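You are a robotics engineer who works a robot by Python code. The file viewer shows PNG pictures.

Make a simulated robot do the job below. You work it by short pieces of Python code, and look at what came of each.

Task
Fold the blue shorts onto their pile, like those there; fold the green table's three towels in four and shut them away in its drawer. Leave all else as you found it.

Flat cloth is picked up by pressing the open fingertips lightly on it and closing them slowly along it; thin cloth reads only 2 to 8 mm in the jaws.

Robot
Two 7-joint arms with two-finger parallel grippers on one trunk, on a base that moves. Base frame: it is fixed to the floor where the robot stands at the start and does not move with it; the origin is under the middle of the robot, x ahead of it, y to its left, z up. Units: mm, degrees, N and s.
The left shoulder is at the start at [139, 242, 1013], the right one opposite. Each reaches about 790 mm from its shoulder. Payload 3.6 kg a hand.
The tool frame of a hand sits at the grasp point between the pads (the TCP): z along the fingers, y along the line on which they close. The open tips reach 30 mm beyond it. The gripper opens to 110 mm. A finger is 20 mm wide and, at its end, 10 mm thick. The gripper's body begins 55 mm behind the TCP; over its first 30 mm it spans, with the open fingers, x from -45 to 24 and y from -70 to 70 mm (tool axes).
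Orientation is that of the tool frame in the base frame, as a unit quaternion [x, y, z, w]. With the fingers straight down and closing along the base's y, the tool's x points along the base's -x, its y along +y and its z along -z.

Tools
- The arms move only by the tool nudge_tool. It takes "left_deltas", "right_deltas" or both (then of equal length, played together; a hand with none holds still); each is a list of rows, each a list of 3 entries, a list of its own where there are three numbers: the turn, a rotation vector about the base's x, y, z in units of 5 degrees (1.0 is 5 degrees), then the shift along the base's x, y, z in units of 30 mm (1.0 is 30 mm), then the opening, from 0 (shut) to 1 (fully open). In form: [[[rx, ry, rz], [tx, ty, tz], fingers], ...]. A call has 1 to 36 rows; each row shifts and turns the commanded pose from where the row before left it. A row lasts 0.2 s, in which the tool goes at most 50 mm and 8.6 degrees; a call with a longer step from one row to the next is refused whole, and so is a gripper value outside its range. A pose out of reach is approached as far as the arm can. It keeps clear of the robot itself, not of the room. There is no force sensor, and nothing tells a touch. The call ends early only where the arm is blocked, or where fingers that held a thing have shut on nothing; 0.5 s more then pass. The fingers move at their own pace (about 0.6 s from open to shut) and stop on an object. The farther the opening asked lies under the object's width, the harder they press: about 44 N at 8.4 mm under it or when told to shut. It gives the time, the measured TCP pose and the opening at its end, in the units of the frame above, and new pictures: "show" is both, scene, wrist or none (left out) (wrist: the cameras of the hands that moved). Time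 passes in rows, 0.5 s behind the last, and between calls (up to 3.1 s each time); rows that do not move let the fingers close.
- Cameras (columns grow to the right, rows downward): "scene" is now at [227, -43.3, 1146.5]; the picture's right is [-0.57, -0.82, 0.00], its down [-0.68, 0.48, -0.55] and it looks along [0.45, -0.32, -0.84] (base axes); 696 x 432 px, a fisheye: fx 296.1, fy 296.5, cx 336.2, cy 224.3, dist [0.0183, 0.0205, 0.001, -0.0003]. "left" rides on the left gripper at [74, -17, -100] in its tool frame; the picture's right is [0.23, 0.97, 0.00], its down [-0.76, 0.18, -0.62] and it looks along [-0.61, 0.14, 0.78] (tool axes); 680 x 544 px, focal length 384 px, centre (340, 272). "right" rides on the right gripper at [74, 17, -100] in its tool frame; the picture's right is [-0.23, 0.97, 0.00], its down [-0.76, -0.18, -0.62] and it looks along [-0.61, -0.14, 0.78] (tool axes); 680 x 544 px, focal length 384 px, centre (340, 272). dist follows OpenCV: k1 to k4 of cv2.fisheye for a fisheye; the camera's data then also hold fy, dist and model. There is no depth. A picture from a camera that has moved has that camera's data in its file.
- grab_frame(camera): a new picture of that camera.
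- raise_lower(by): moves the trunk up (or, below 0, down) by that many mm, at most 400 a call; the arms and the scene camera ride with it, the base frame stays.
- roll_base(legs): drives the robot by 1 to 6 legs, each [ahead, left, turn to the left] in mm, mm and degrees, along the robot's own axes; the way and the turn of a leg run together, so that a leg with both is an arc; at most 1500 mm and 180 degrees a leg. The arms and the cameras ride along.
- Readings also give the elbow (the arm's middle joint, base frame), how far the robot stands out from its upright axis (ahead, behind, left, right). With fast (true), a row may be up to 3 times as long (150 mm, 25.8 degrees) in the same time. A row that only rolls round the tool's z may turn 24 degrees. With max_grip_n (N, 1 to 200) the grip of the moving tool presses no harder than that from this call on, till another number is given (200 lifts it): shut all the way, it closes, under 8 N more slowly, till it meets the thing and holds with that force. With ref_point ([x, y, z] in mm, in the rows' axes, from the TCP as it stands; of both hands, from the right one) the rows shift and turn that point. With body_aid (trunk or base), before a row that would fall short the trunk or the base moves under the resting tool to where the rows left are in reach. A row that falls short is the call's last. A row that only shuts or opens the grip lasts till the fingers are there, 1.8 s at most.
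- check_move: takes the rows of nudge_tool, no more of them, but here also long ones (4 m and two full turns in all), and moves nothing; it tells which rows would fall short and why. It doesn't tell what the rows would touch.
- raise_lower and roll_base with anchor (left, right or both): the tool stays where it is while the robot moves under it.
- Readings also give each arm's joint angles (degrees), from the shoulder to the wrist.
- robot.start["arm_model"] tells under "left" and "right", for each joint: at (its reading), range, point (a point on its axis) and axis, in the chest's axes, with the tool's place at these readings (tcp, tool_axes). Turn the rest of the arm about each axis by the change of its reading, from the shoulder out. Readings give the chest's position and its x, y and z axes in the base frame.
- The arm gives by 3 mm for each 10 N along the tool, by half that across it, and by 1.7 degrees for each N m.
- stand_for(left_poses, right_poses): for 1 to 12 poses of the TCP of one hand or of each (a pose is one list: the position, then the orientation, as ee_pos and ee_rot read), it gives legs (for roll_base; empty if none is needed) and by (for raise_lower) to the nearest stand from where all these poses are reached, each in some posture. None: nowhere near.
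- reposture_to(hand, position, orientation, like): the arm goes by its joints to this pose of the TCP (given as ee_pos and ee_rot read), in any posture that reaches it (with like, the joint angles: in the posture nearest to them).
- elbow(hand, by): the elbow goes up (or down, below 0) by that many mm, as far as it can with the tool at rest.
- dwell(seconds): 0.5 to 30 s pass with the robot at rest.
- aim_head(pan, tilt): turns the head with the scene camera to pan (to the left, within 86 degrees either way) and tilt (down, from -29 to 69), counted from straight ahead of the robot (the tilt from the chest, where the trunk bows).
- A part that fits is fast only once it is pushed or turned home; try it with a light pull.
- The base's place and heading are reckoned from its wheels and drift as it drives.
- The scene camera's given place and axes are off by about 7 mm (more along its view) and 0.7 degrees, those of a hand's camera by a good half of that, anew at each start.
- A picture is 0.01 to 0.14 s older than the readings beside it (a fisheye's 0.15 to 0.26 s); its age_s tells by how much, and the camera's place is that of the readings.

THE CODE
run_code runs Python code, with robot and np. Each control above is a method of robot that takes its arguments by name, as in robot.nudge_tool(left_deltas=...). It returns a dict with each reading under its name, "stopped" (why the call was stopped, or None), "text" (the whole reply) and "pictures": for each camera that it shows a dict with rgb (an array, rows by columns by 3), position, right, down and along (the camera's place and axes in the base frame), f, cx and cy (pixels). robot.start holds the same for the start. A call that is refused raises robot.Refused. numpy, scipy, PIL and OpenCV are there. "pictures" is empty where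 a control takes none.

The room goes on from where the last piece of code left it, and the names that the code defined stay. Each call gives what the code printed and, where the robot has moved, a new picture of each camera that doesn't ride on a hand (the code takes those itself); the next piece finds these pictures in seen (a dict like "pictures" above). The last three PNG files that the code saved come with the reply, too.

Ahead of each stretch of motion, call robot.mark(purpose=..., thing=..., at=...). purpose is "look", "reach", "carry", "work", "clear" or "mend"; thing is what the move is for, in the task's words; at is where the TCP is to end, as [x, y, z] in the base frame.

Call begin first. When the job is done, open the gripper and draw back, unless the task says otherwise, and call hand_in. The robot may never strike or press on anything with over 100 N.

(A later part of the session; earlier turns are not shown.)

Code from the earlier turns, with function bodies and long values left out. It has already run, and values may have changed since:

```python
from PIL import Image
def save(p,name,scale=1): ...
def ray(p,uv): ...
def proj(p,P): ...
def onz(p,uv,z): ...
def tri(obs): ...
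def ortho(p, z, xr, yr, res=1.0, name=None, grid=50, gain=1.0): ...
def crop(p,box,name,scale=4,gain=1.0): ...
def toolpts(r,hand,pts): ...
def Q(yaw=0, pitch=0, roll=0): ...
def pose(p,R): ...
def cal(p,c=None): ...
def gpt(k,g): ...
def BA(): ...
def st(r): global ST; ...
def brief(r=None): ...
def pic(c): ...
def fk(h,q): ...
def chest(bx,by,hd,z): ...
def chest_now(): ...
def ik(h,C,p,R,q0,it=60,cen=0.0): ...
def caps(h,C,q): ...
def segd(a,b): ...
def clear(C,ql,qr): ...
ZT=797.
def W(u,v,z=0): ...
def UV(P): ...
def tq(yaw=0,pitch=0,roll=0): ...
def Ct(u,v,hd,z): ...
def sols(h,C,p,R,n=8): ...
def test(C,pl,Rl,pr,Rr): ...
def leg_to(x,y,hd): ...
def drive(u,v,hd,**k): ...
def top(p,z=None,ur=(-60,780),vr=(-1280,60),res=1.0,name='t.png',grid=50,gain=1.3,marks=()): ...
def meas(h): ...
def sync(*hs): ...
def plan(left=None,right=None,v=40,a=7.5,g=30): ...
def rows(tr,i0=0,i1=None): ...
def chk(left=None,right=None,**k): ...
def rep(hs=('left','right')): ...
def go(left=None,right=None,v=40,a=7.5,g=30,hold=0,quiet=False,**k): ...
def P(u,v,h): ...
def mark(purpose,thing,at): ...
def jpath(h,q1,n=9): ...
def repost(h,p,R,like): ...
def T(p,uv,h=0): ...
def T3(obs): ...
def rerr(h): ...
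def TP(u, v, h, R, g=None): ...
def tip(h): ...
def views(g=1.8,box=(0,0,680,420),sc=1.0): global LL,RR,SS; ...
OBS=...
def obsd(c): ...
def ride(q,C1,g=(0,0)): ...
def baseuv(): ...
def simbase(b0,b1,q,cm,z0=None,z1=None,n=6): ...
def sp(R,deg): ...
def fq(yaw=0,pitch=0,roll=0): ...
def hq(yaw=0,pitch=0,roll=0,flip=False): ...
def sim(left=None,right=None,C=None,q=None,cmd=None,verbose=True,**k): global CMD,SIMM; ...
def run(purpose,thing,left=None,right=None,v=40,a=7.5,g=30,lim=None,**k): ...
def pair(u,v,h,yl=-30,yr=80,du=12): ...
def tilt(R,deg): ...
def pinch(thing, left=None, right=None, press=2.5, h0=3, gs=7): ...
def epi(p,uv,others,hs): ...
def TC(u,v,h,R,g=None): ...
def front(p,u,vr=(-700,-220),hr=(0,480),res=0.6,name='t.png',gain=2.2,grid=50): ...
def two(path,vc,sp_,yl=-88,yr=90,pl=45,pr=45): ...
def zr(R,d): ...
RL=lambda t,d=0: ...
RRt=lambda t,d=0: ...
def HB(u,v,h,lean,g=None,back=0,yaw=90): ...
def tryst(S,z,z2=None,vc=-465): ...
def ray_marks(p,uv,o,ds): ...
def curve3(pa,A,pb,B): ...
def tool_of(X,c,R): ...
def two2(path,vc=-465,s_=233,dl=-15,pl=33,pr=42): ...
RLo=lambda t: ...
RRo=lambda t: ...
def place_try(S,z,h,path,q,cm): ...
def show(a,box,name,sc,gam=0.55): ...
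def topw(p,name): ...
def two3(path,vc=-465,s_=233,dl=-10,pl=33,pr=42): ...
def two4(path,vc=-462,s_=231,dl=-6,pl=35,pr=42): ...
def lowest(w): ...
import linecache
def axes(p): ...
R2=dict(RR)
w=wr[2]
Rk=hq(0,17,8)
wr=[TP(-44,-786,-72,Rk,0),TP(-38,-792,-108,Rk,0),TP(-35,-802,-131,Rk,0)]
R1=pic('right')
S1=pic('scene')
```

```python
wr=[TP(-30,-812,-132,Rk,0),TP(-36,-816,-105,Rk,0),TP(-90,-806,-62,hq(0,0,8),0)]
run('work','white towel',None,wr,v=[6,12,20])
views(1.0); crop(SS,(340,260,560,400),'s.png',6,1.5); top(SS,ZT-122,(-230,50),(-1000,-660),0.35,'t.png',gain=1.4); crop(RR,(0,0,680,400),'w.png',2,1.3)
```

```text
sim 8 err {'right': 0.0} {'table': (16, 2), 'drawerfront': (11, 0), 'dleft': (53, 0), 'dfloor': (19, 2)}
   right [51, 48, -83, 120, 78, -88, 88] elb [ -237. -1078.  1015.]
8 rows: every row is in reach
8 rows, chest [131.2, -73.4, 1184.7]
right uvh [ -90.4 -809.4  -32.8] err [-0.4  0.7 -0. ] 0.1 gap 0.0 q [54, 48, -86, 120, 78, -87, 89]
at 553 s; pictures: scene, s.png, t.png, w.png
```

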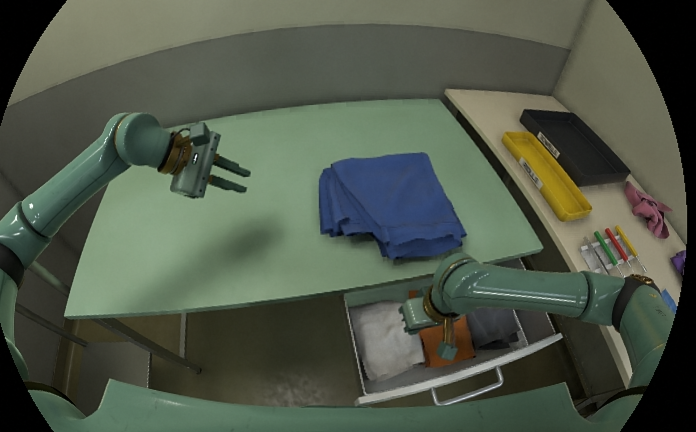

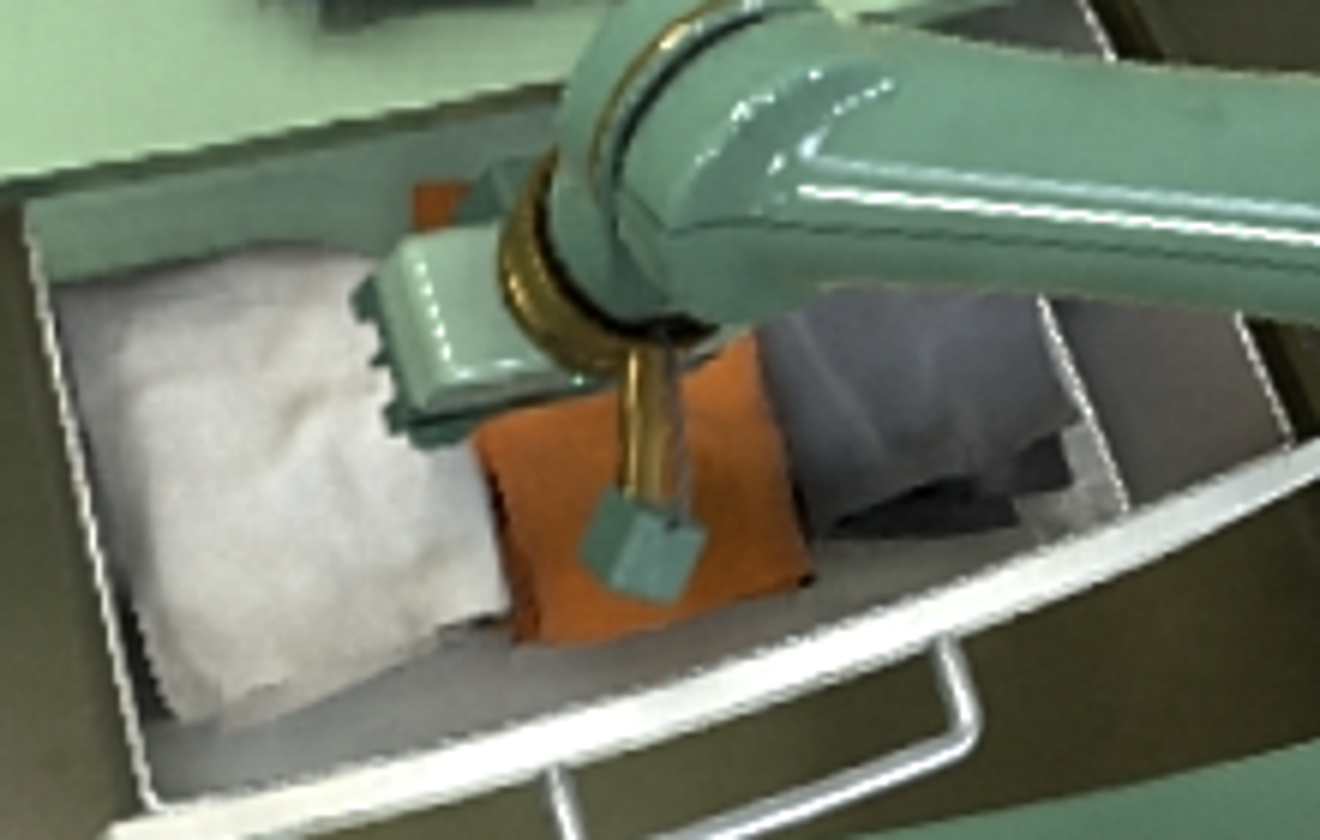

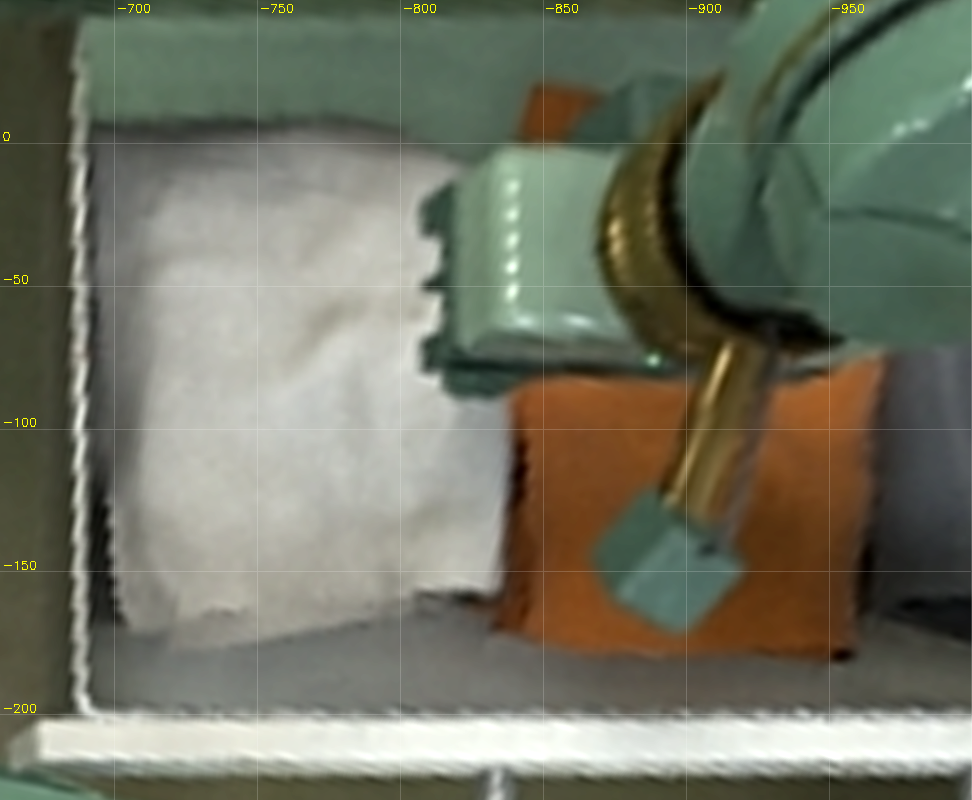

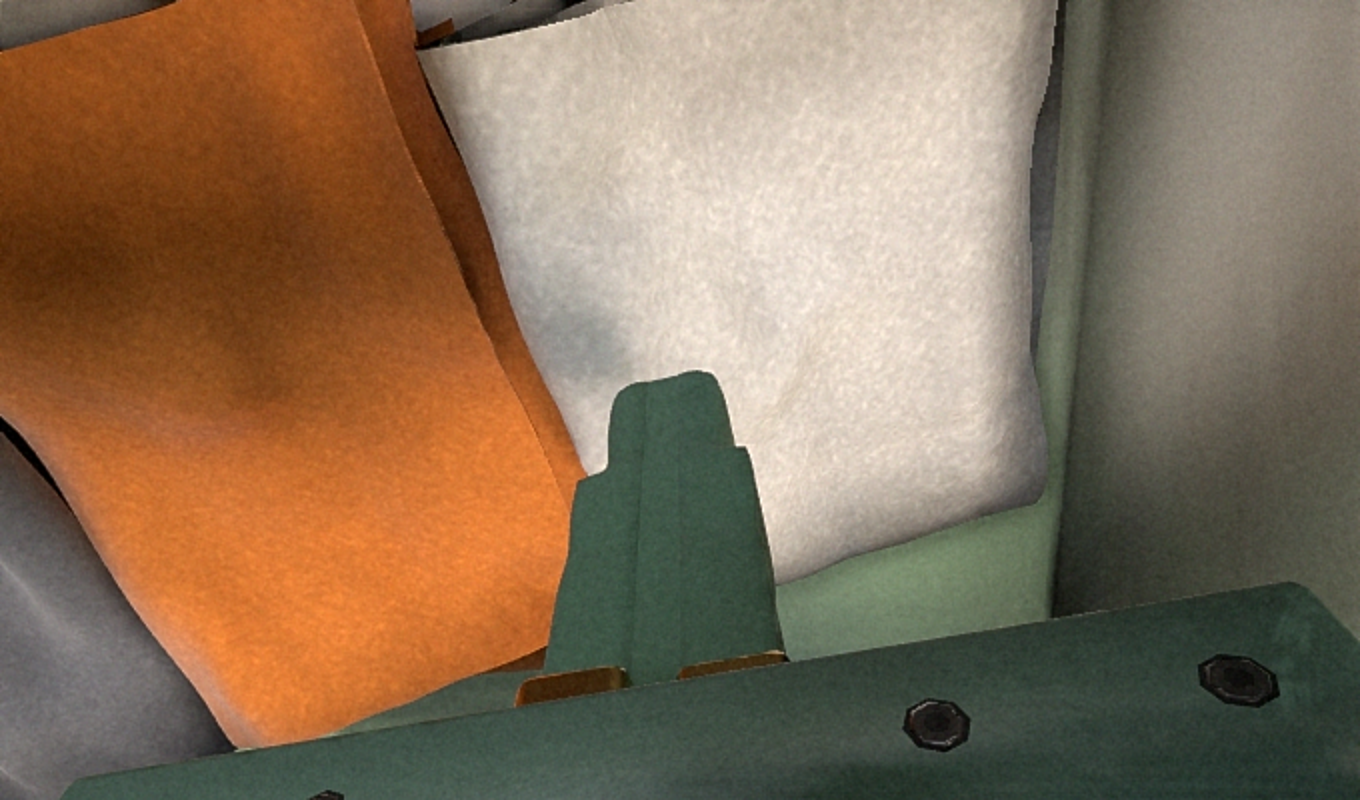

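```python
wr=[TP(-105,-850,-5,hq(0,-8,4),0),TP(-165,-915,25,hq(0,-18,0),0)]
run('clear','white towel',None,wr,v=[28,30])
views(1.0); S2=dict(SS); S2['rgb']=np.mean([np.asarray(pic('scene')['rgb']).astype(float) for i in range(6)],0).round().astype(np.uint8)
crop(S2,(340,260,560,400),'s.png',6,1.5); top(RR,ZT-126,(-230,50),(-1140,-660),0.4,'t.png',gain=1.5); crop(RR,(0,0,680,400),'w.png',2,1.5)
```

```text
sim 6 err {'right': 0.0} {'table': (51, 0), 'drawerfront': (53, 6), 'dleft': (79, 0), 'dfloor': (86, 0)}
   right [68, 66, -88, 130, 112, -107, 89] elb [ -273. -1134.  1105.]
6 rows: every row is in reach
6 rows, chest [131.0, -73.5, 1184.8]
right uvh [-156.3 -914.5   56.3] err [-0.4  0.5  0.3] 0.2 gap 0.0 q [68, 66, -88, 130, 112, -107, 89]
at 555 s; pictures: scene, s.png, t.png, w.png
```

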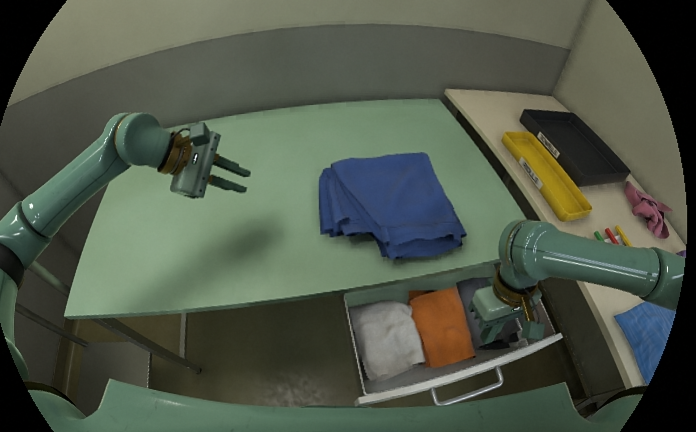

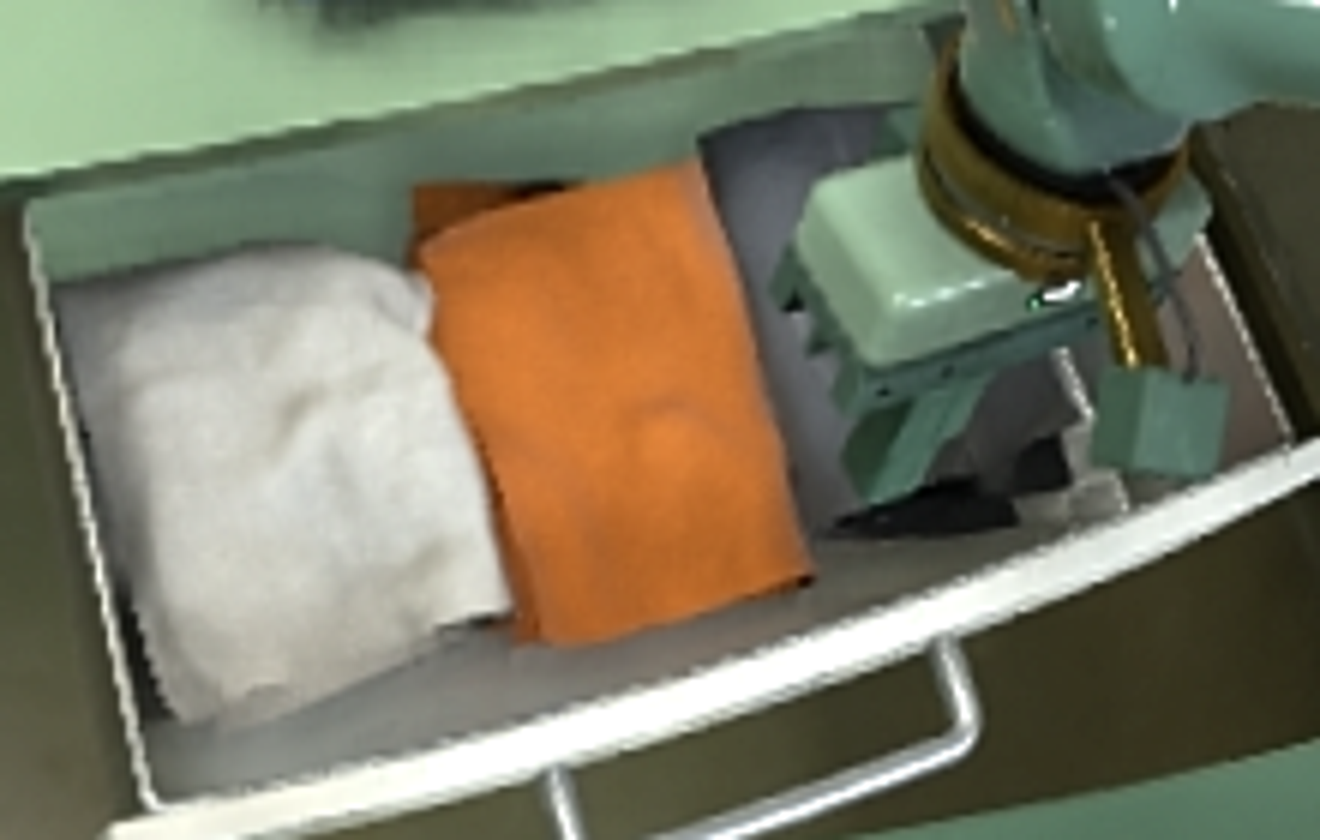

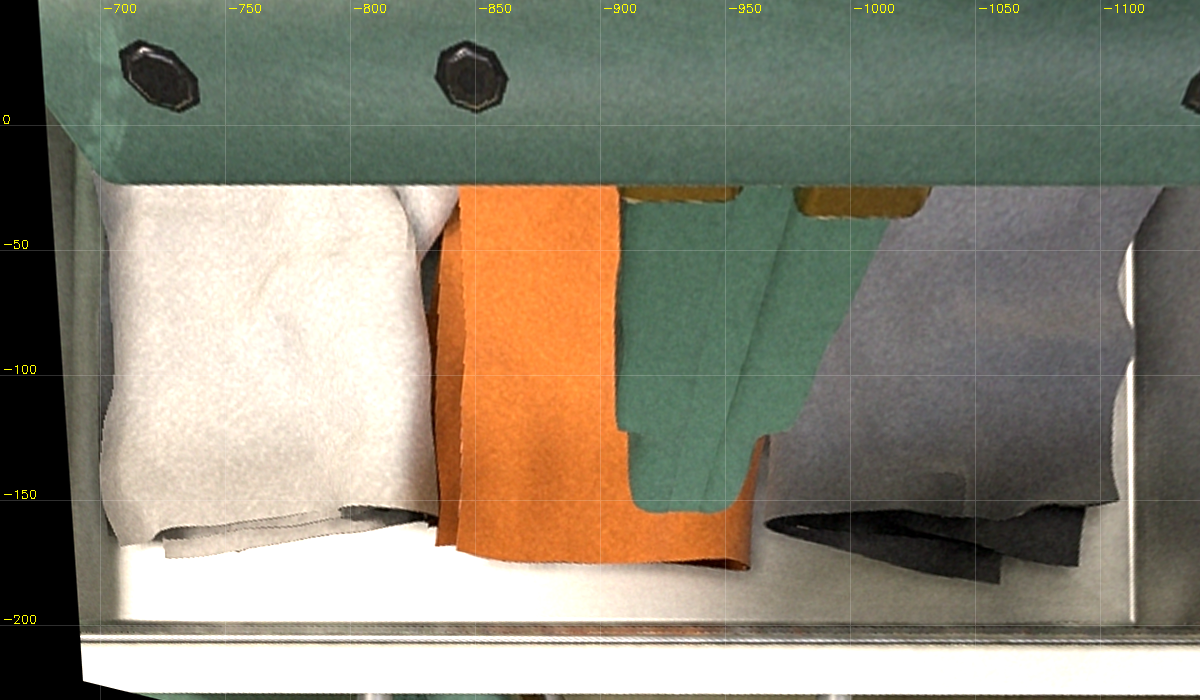

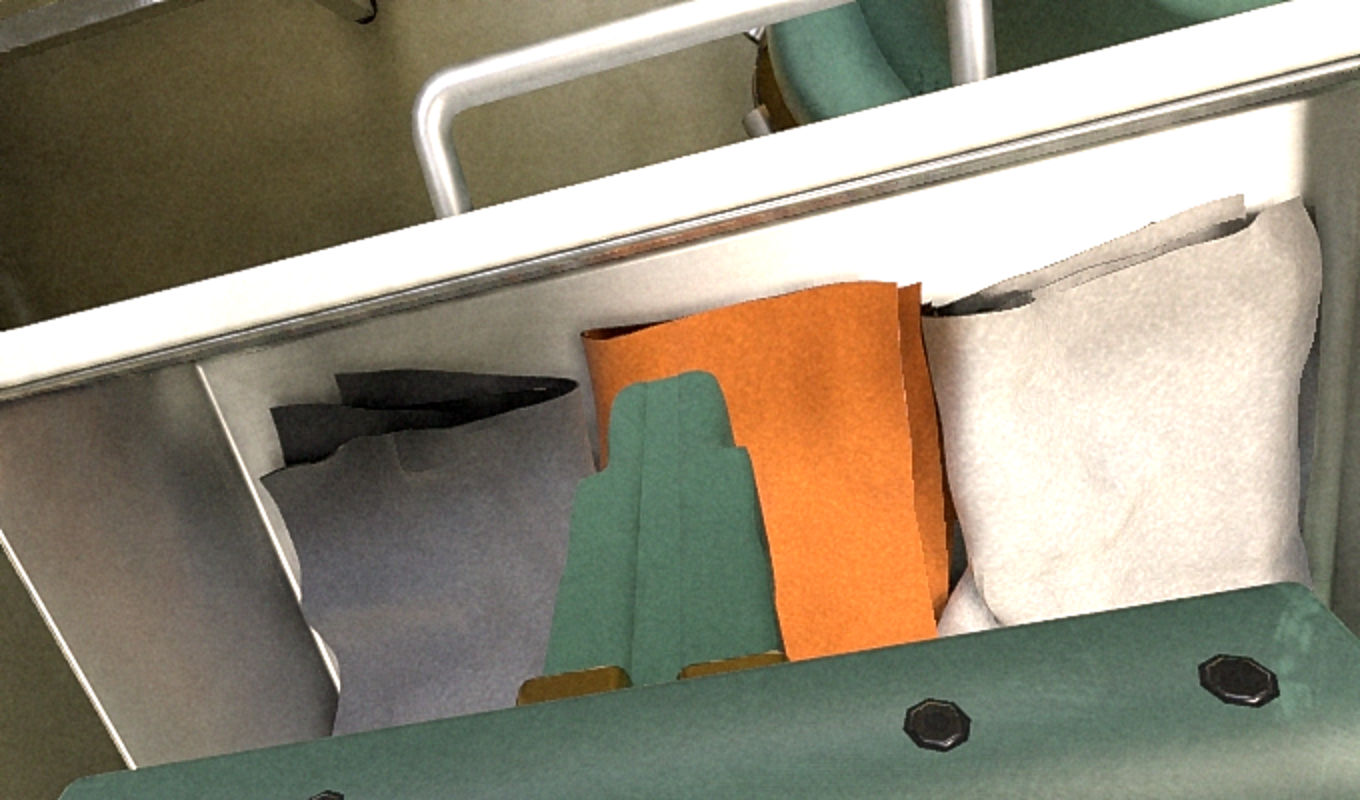

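```python
R3=dict(RR); a=np.mean([np.asarray(pic('right')['rgb']).astype(float) for i in range(8)],0); R3['rgb']=a.round().astype(np.uint8)
show(a,(100,150,320,290),'w.png',6,0.55)
a2=np.mean([np.asarray(pic('scene')['rgb']).astype(float) for i in range(8)],0); show(a2,(465,315,535,360),'s.png',16,0.55)
show(np.asarray(S1['rgb']).astype(float),(465,315,535,360),'t.png',16,0.55)
print(T3([(S1,(510,347.3)),(RR,(168,187))]),T3([(S1,(518.5,340.5)),(RR,(135.5,204))]),T3([(S1,(520,329.7)),(RR,(130,238.5))]))
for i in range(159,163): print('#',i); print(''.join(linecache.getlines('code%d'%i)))
```

```text
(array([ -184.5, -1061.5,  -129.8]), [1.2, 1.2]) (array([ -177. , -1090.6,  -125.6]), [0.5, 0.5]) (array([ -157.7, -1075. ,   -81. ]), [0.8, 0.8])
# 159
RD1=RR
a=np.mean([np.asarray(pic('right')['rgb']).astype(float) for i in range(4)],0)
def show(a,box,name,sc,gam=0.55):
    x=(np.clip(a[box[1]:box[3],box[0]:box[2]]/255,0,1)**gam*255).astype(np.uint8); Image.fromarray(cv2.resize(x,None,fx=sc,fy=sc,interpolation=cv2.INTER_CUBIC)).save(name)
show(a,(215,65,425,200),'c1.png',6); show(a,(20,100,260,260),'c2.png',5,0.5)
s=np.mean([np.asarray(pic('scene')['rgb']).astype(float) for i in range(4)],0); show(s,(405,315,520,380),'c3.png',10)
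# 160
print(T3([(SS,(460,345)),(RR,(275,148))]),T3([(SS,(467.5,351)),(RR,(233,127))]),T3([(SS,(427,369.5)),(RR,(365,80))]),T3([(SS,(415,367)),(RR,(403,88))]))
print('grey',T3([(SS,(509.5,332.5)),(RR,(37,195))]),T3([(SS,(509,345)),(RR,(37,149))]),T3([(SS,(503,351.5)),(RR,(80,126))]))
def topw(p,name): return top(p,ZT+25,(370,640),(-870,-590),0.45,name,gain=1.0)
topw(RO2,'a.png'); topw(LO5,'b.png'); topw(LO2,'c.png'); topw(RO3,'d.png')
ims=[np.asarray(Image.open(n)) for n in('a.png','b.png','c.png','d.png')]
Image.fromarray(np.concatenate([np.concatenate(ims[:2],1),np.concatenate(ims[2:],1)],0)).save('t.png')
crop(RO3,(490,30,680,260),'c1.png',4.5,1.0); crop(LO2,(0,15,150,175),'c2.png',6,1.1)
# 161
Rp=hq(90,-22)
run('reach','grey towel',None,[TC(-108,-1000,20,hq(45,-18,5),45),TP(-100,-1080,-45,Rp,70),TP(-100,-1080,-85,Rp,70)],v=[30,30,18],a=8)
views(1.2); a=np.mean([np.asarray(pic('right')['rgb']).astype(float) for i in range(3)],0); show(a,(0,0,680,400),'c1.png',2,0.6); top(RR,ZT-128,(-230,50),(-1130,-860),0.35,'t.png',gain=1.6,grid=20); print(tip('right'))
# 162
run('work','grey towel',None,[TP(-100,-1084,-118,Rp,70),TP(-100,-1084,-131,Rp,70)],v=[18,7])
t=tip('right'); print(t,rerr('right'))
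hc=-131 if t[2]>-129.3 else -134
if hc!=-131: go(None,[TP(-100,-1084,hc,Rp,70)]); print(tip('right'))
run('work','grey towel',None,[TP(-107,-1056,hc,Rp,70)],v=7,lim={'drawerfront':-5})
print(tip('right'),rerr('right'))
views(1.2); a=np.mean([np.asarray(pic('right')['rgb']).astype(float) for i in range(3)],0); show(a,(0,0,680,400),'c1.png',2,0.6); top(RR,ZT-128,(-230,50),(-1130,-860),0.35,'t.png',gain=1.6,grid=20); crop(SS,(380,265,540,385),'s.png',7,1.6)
at 555 s; pictures: w.png, s.png, t.png
```

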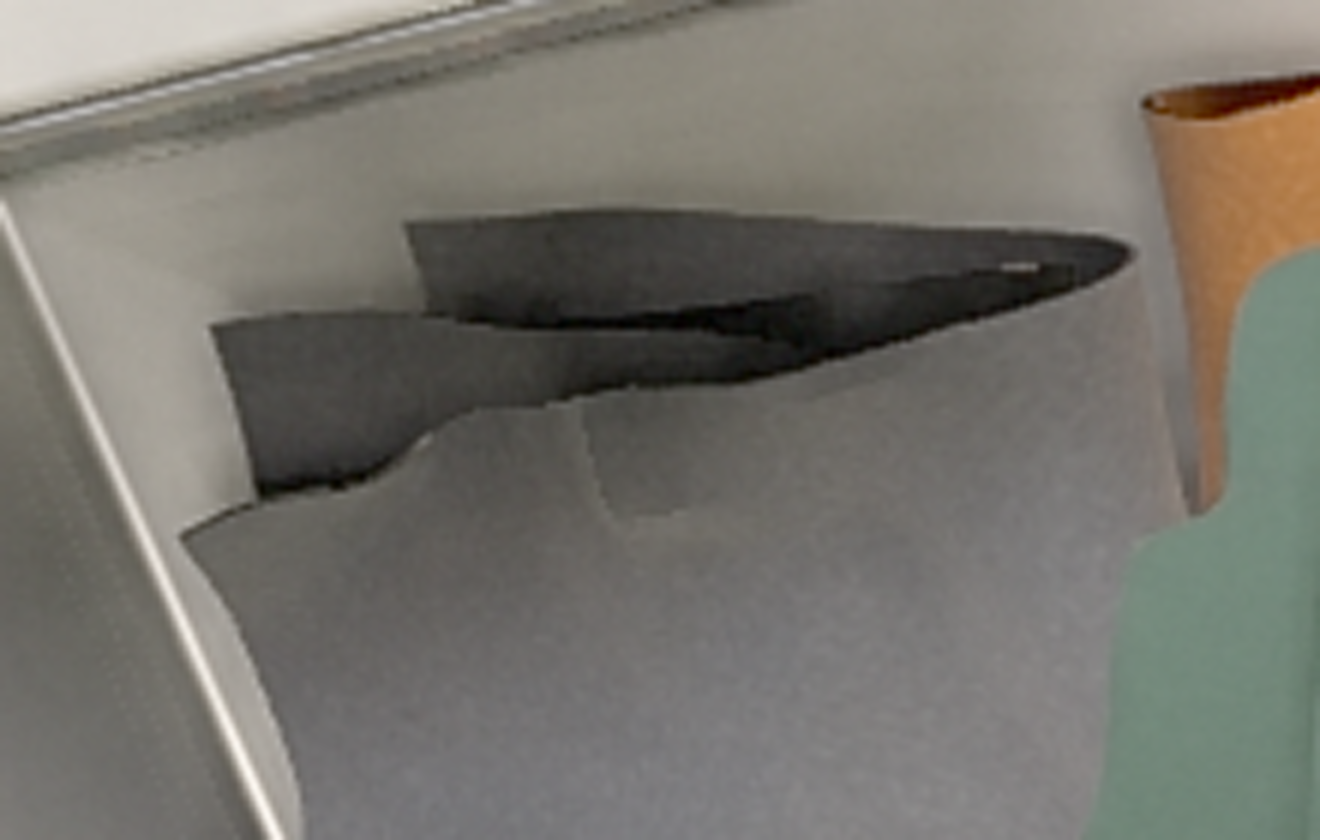

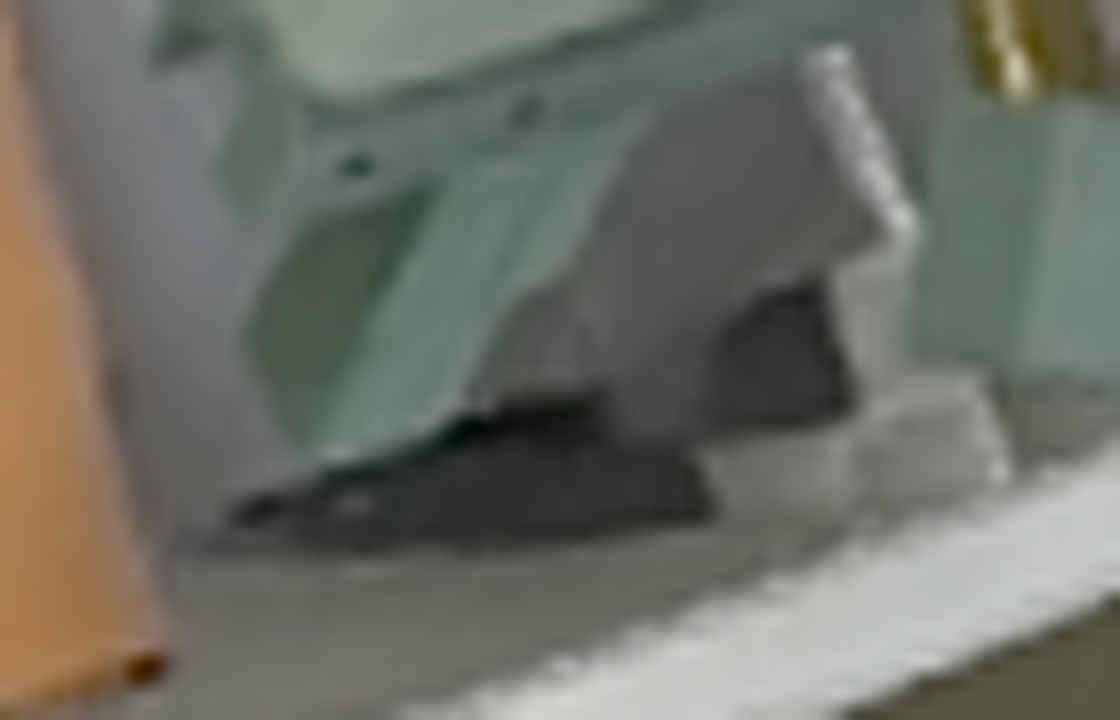

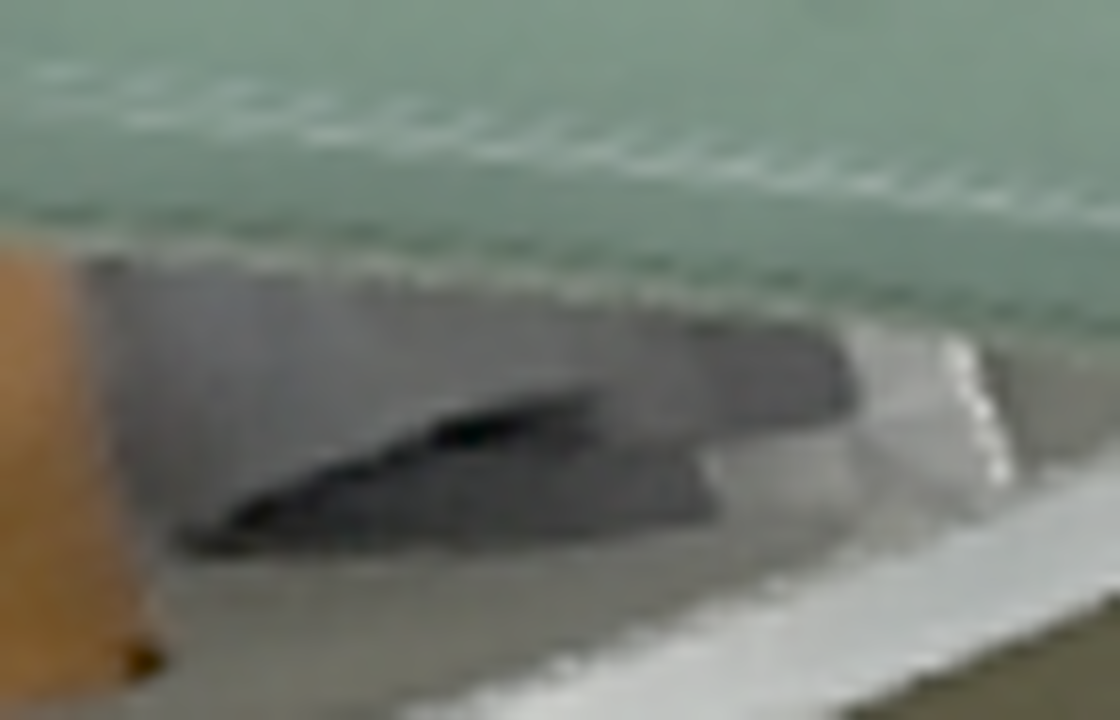

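```python
ims=[]
for h in (-128,-113,-98):
    row=[]
    for p in (R2,R3):
        top(p,ZT+h,(-200,30),(-1130,-950),0.45,'tmp.png',grid=20,gain=2.6 if p is R2 else 2.2); row.append(np.asarray(Image.open('tmp.png')))
    ims.append(np.concatenate(row,0))
Image.fromarray(np.concatenate(ims,1)).save('t.png'); print(UV(cal(R3)['position'])-[0,0,ZT])
```

```text
[-192.47200344 -897.69251999  171.55732247]
at 555 s; pictures: tmp.png, t.png
```

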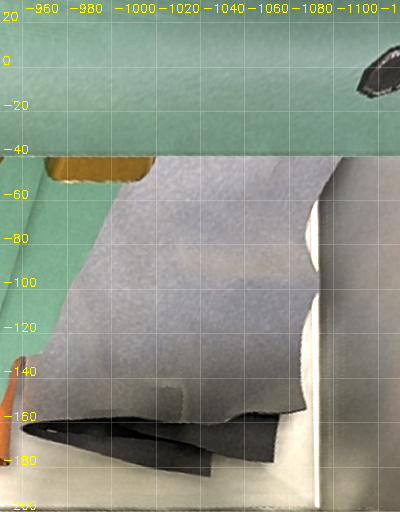

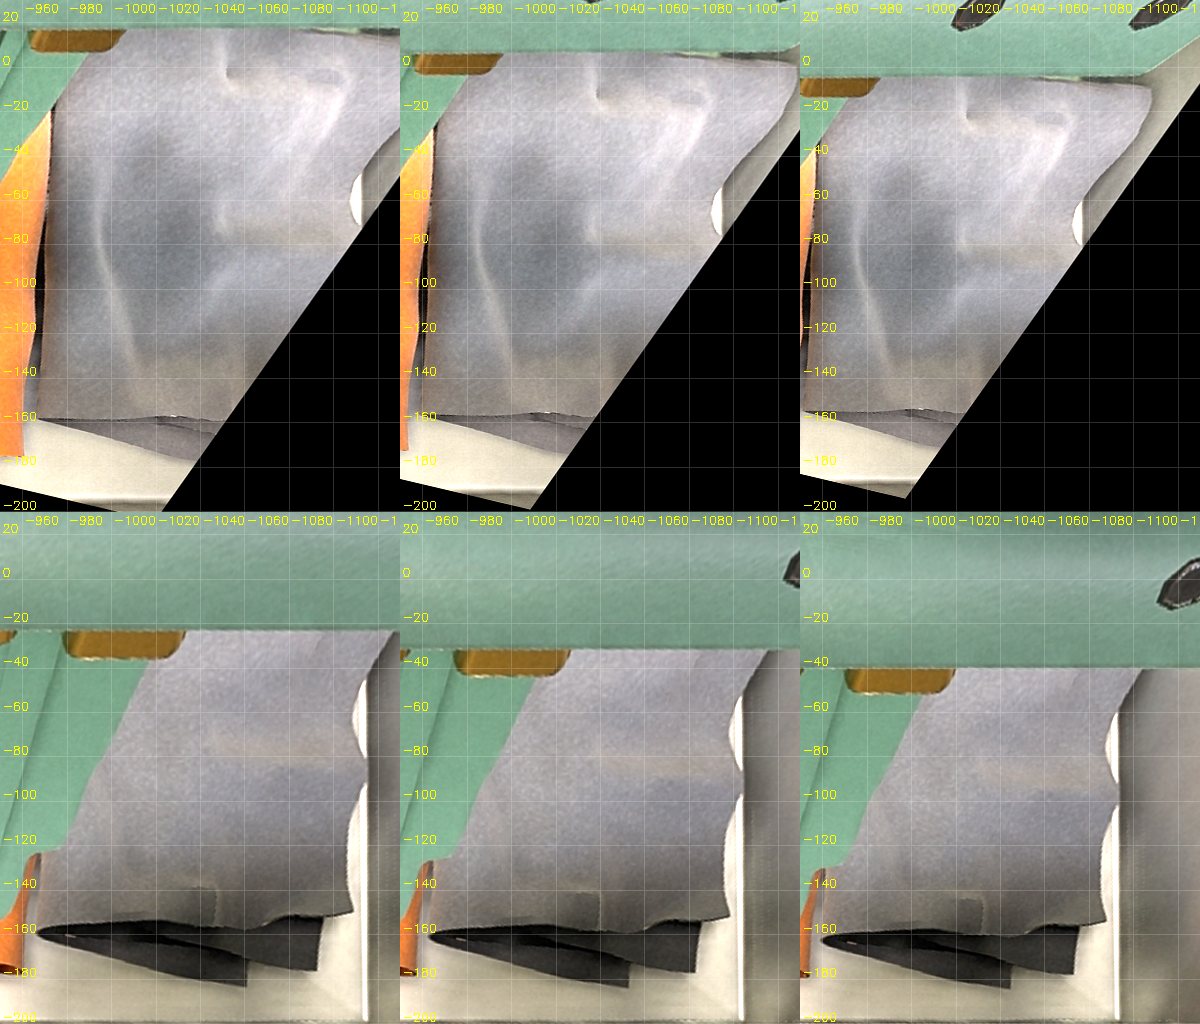

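```python
print(T(RR,[(2,165),(235,105),(495,38),(640,2)],-22).tolist())
VP=-905
w1=[TP(-225,-908,14,hq(0,-8),0),TP(-239,VP,-12,hq(0,0),0),TP(-237,VP,-52,hq(0,6),0)]
w2=[TP(-222,VP,-52,hq(0,7),0),TP(-130,VP,-52,hq(0,16),0),TP(-45,VP,-52,hq(0,26),0),TP(-22,VP,-52,hq(0,28),0)]
sim(None,w1,v=[26,18,16]); print(chk(None,w1+w2,v=[26,18,16,8,18,18,10])['text'])
OBS0=dict(OBS); print(OBS0)
for k in ('drawerfront','dleft','dright','dfloor'): OBS.pop(k)
sim(None,w1+w2,v=[26,18,16,8,18,18,10]); OBS.update(OBS0)
```

```text
[[-215.9, -1084.8], [-215.6, -956.3], [-215.4, -837.2], [-214.8, -779.7]]
sim 7 err {'right': 43.5} {'drawerfront': (-4, 5), 'dfloor': (103, 7)}
   right [29, 77, -84, 143, 44, -79, 93] elb [ -370. -1141.  1091.]
21 rows: right hand would fall short: row 3, 4 (row 3: joint 4 at its end (1 is at the shoulder); short by 17.0 mm and 4.0 degrees; another posture of the arm reaches the last pose; with body_aid the robot looks for a place from which the rows are in reach)
right hand would fall short: row 3, 4 (row 3: joint 4 at its end (1 is at the shoulder); short by 17.0 mm and 4.0 degrees; another posture of the arm reaches the last pose; with body_aid the robot looks for a place from which the rows are in reach)
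{'stand': ([-300, 26, 0], [110, 420, 1105]), 'bench': ([-1200, -2000, 0], [900, -1195, 855]), 'table': ([0, -1200, 650], [705, 0, 800.0]), 'cab': ([-3000, -70, 0], [-500, 800, 2200]), 'trays': ([-175, -2000, 0], [900, -1222, 900]), 'drawerfront': ([-220, -1142, 655], [-195, -664, 777]), 'dleft': ([-200, -682, 655], [0, -677, 775]), 'dright': ([-200, -1128, 655], [0, -1122, 775]), 'dfloor': ([-200, -1128, 640], [0, -677, 645])}
sim 21 err {'right': 43.3} {'table': (40, 21)}
   right [38, 61, -72, 123, 41, -72, 83] elb [ -305. -1113.  1033.]
at 555 s; pictures: scene
```

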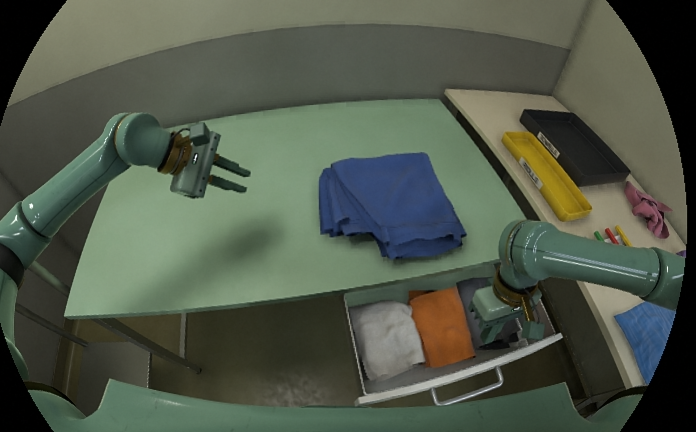

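```python
w1=[TP(-212,-912,2,hq(0,-11,14),0),TP(-238,VP,-10,hq(0,-3,20),0),TP(-236,VP,-50,hq(0,5,20),0)]
w2=[TP(-220,VP,-50,hq(0,6,20),0),TP(-130,VP,-50,hq(0,15,20),0),TP(-45,VP,-50,hq(0,25,20),0),TP(-22,VP,-50,hq(0,27,20),0)]
print(chk(None,w1+w2,v=[26,18,16,8,18,18,10])['text'])
run('reach','drawer',None,w1,v=[26,16,16],lim={'drawerfront':-12})
print(tip('right'),rerr('right')); views(1.0)
```

```text
21 rows: every row is in reach
every row is in reach
sim 7 err {'right': 0.0} {'drawerfront': (-1, 7), 'dright': (118, 7), 'dfloor': (104, 7)}
   right [38, 88, -92, 135, 58, -40, 59] elb [ -388. -1151.  1145.]
7 rows: every row is in reach
7 rows, chest [131.0, -73.5, 1184.8]
right uvh [-238.5 -914.9  -21.4] err [0.1 0.2 0.2] 0.2 gap 0.0 q [40, 88, -94, 135, 57, -40, 60]
[-235.8 -904.8  -49.8] [-0.05 -0.18  0.12]
at 557 s; pictures: scene, w.png, s.png
```

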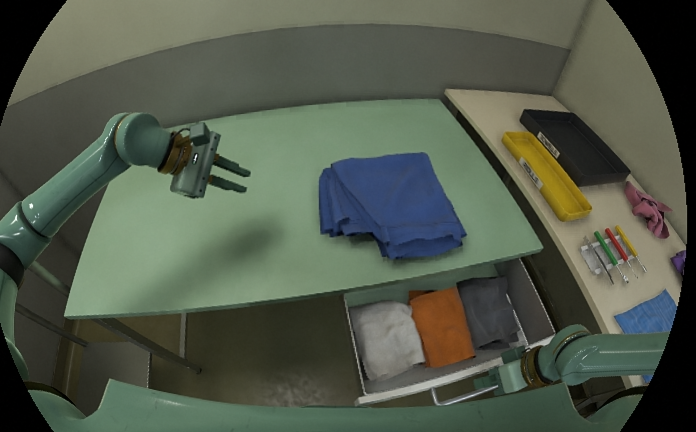

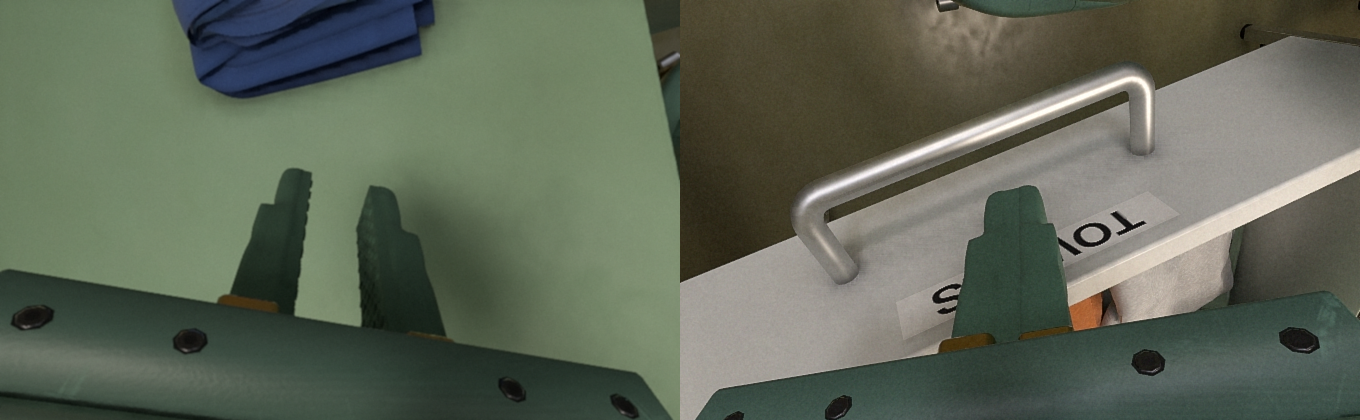

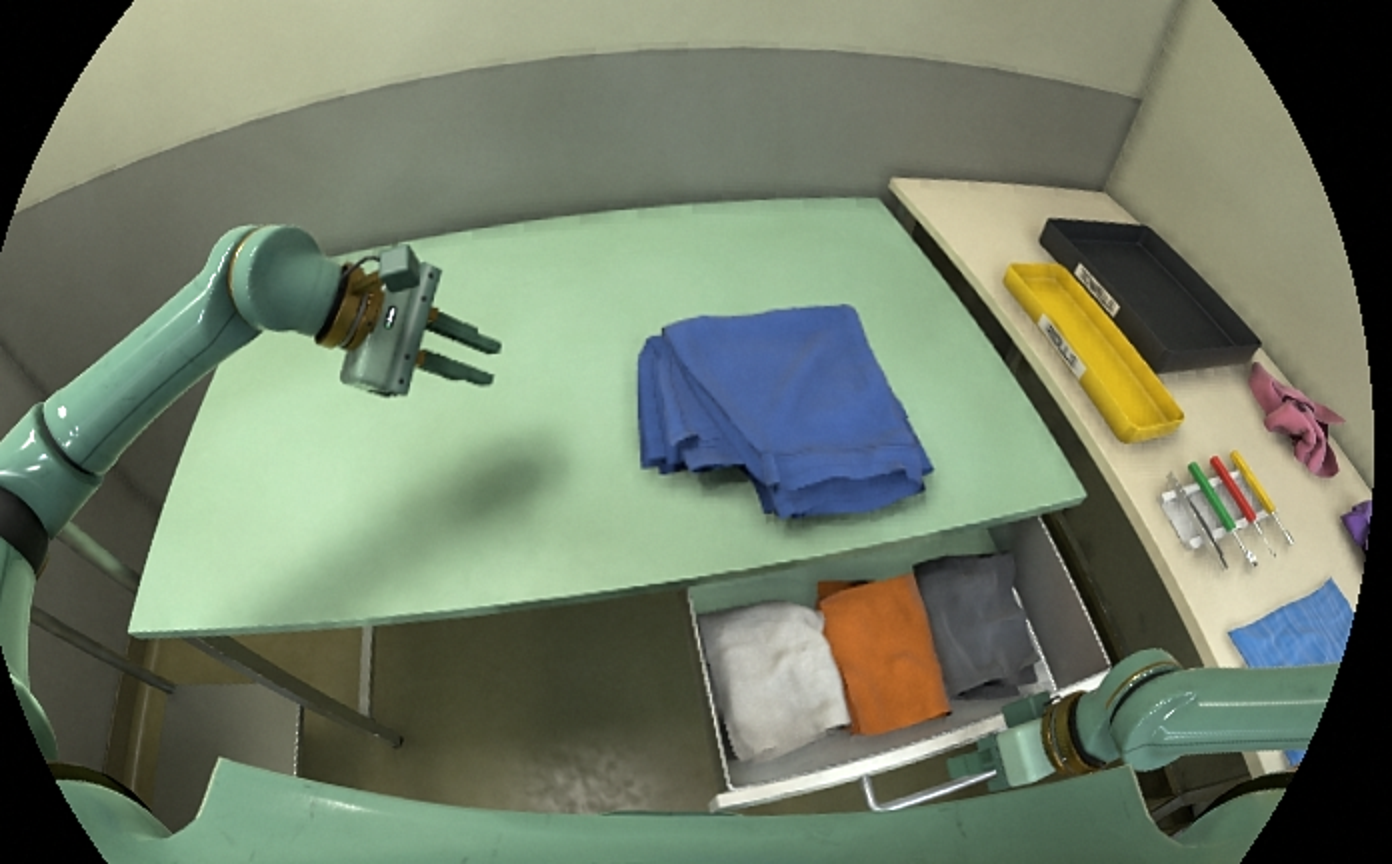

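```python
for k in ('drawerfront','dleft','dright','dfloor'): OBS.pop(k)
w2=[TP(-218,VP,-54,hq(0,10,20),0),TP(-195,VP,-54,hq(0,14,20),0),TP(-130,VP,-54,hq(0,19,20),0),TP(-50,VP,-54,hq(0,25,20),0),TP(-22,VP,-54,hq(0,27,20),0)]
run('work','drawer',None,w2,v=[7,12,18,18,9])
print(tip('right'),rerr('right')); views(1.0); top(SS,ZT-22,(-120,60),(-1200,-620),0.5,'t.png',grid=20)
```

```text
sim 15 err {'right': 0.0} {'table': (28, 15)}
   right [44, 69, -79, 116, 51, -37, 67] elb [ -317. -1132.  1071.]
15 rows: every row is in reach
15 rows, chest [130.8, -73.5, 1185.2]
right uvh [ -35.4 -913.6  -25.1] err [-0.   0.4  0.2] 0.1 gap 0.0 q [50, 69, -86, 116, 49, -36, 70]
[ -22.1 -904.6  -53.8] [ 0.06  0.05 -0.03]
at 560 s; pictures: scene, w.png, s.png, t.png
```

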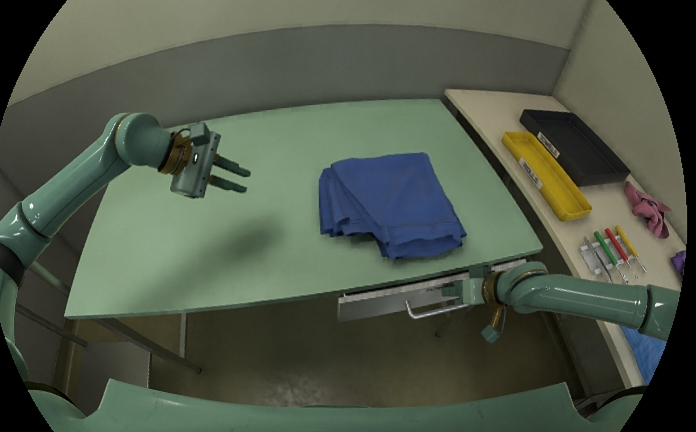

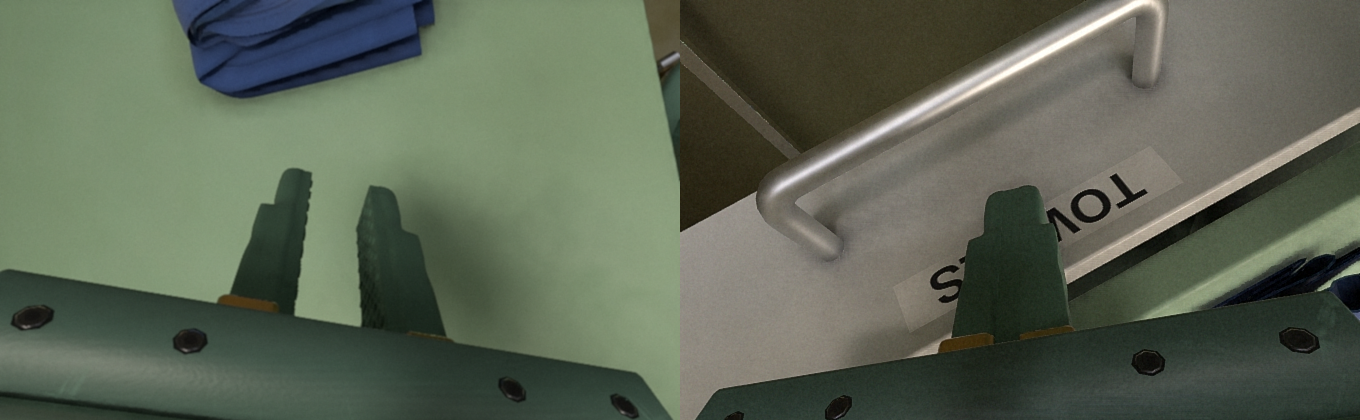

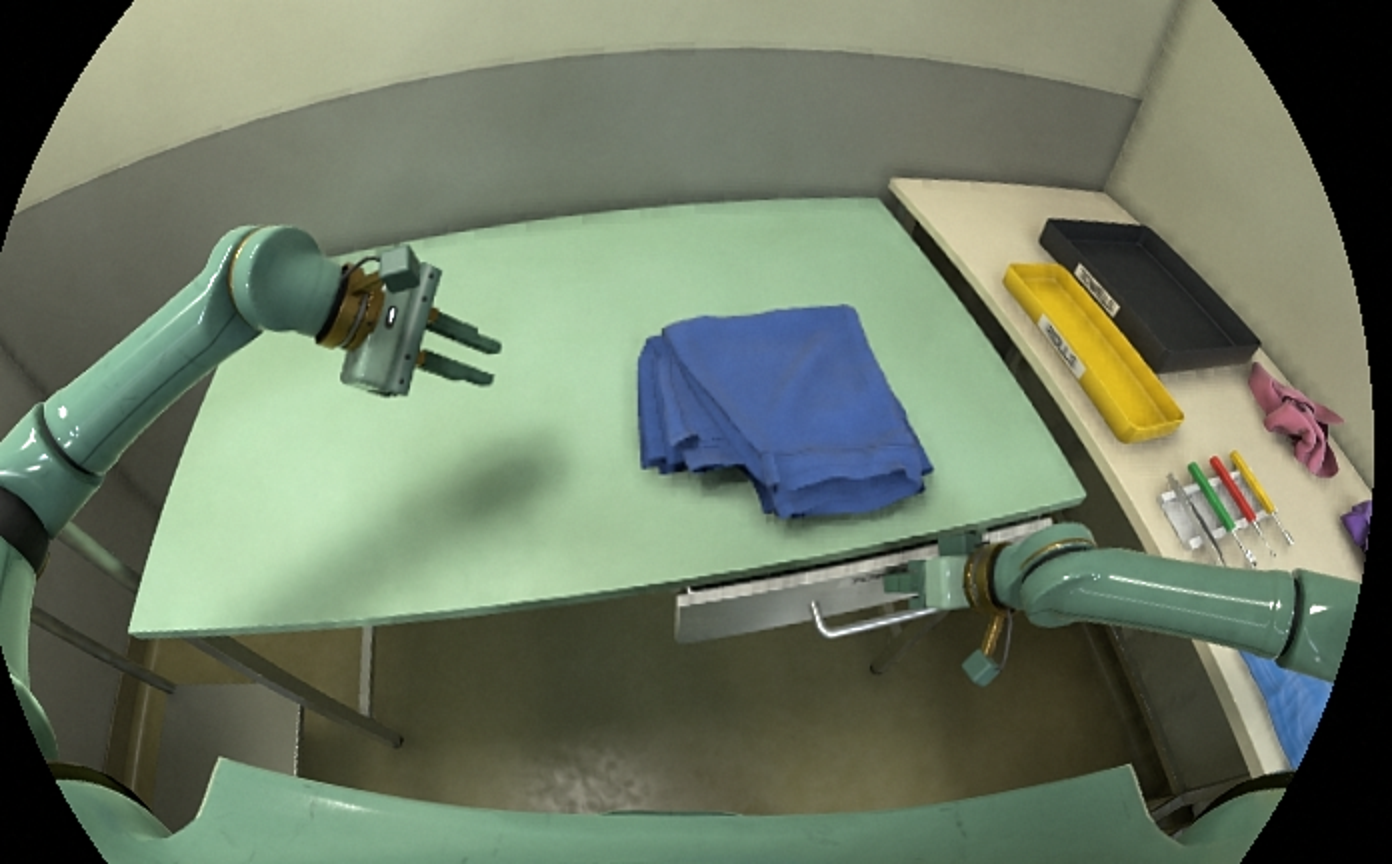

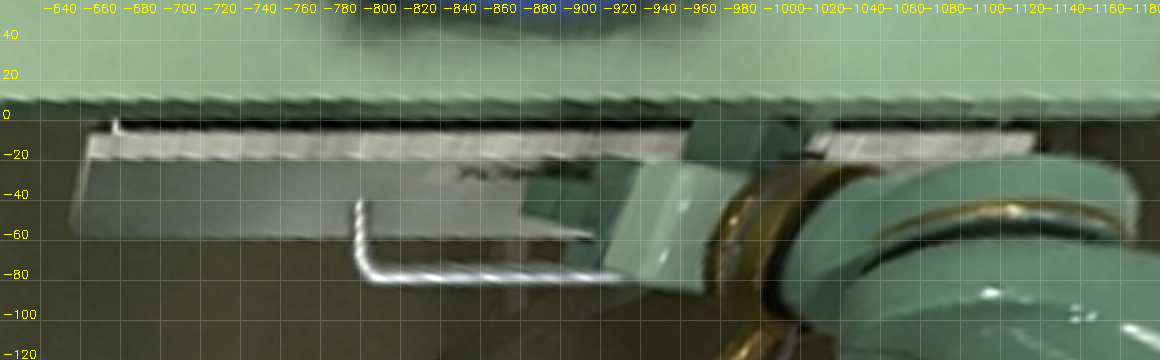

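```python
Rd=hq(0,27,20)
run('work','drawer',None,[TP(-3,VP,-54,Rd,0)],v=5)
print(tip('right'),rerr('right')); views(1.0); top(SS,ZT-22,(-120,60),(-1200,-620),0.5,'t.png',grid=20)
```

```text
sim 4 err {'right': 0.0} {'table': (10, 4)}
   right [51, 66, -85, 113, 54, -36, 66] elb [ -299. -1130.  1073.]
4 rows: every row is in reach
4 rows, chest [131.1, -73.5, 1185.2]
right uvh [ -16.7 -913.6  -25. ] err [-0.3  0.4  0.3] 0.1 gap 0.0 q [53, 67, -86, 114, 53, -36, 67]
[  -3.4 -904.6  -53.7] [ 0.06  0.05 -0.03]
at 561 s; pictures: scene, w.png, s.png, t.png
```

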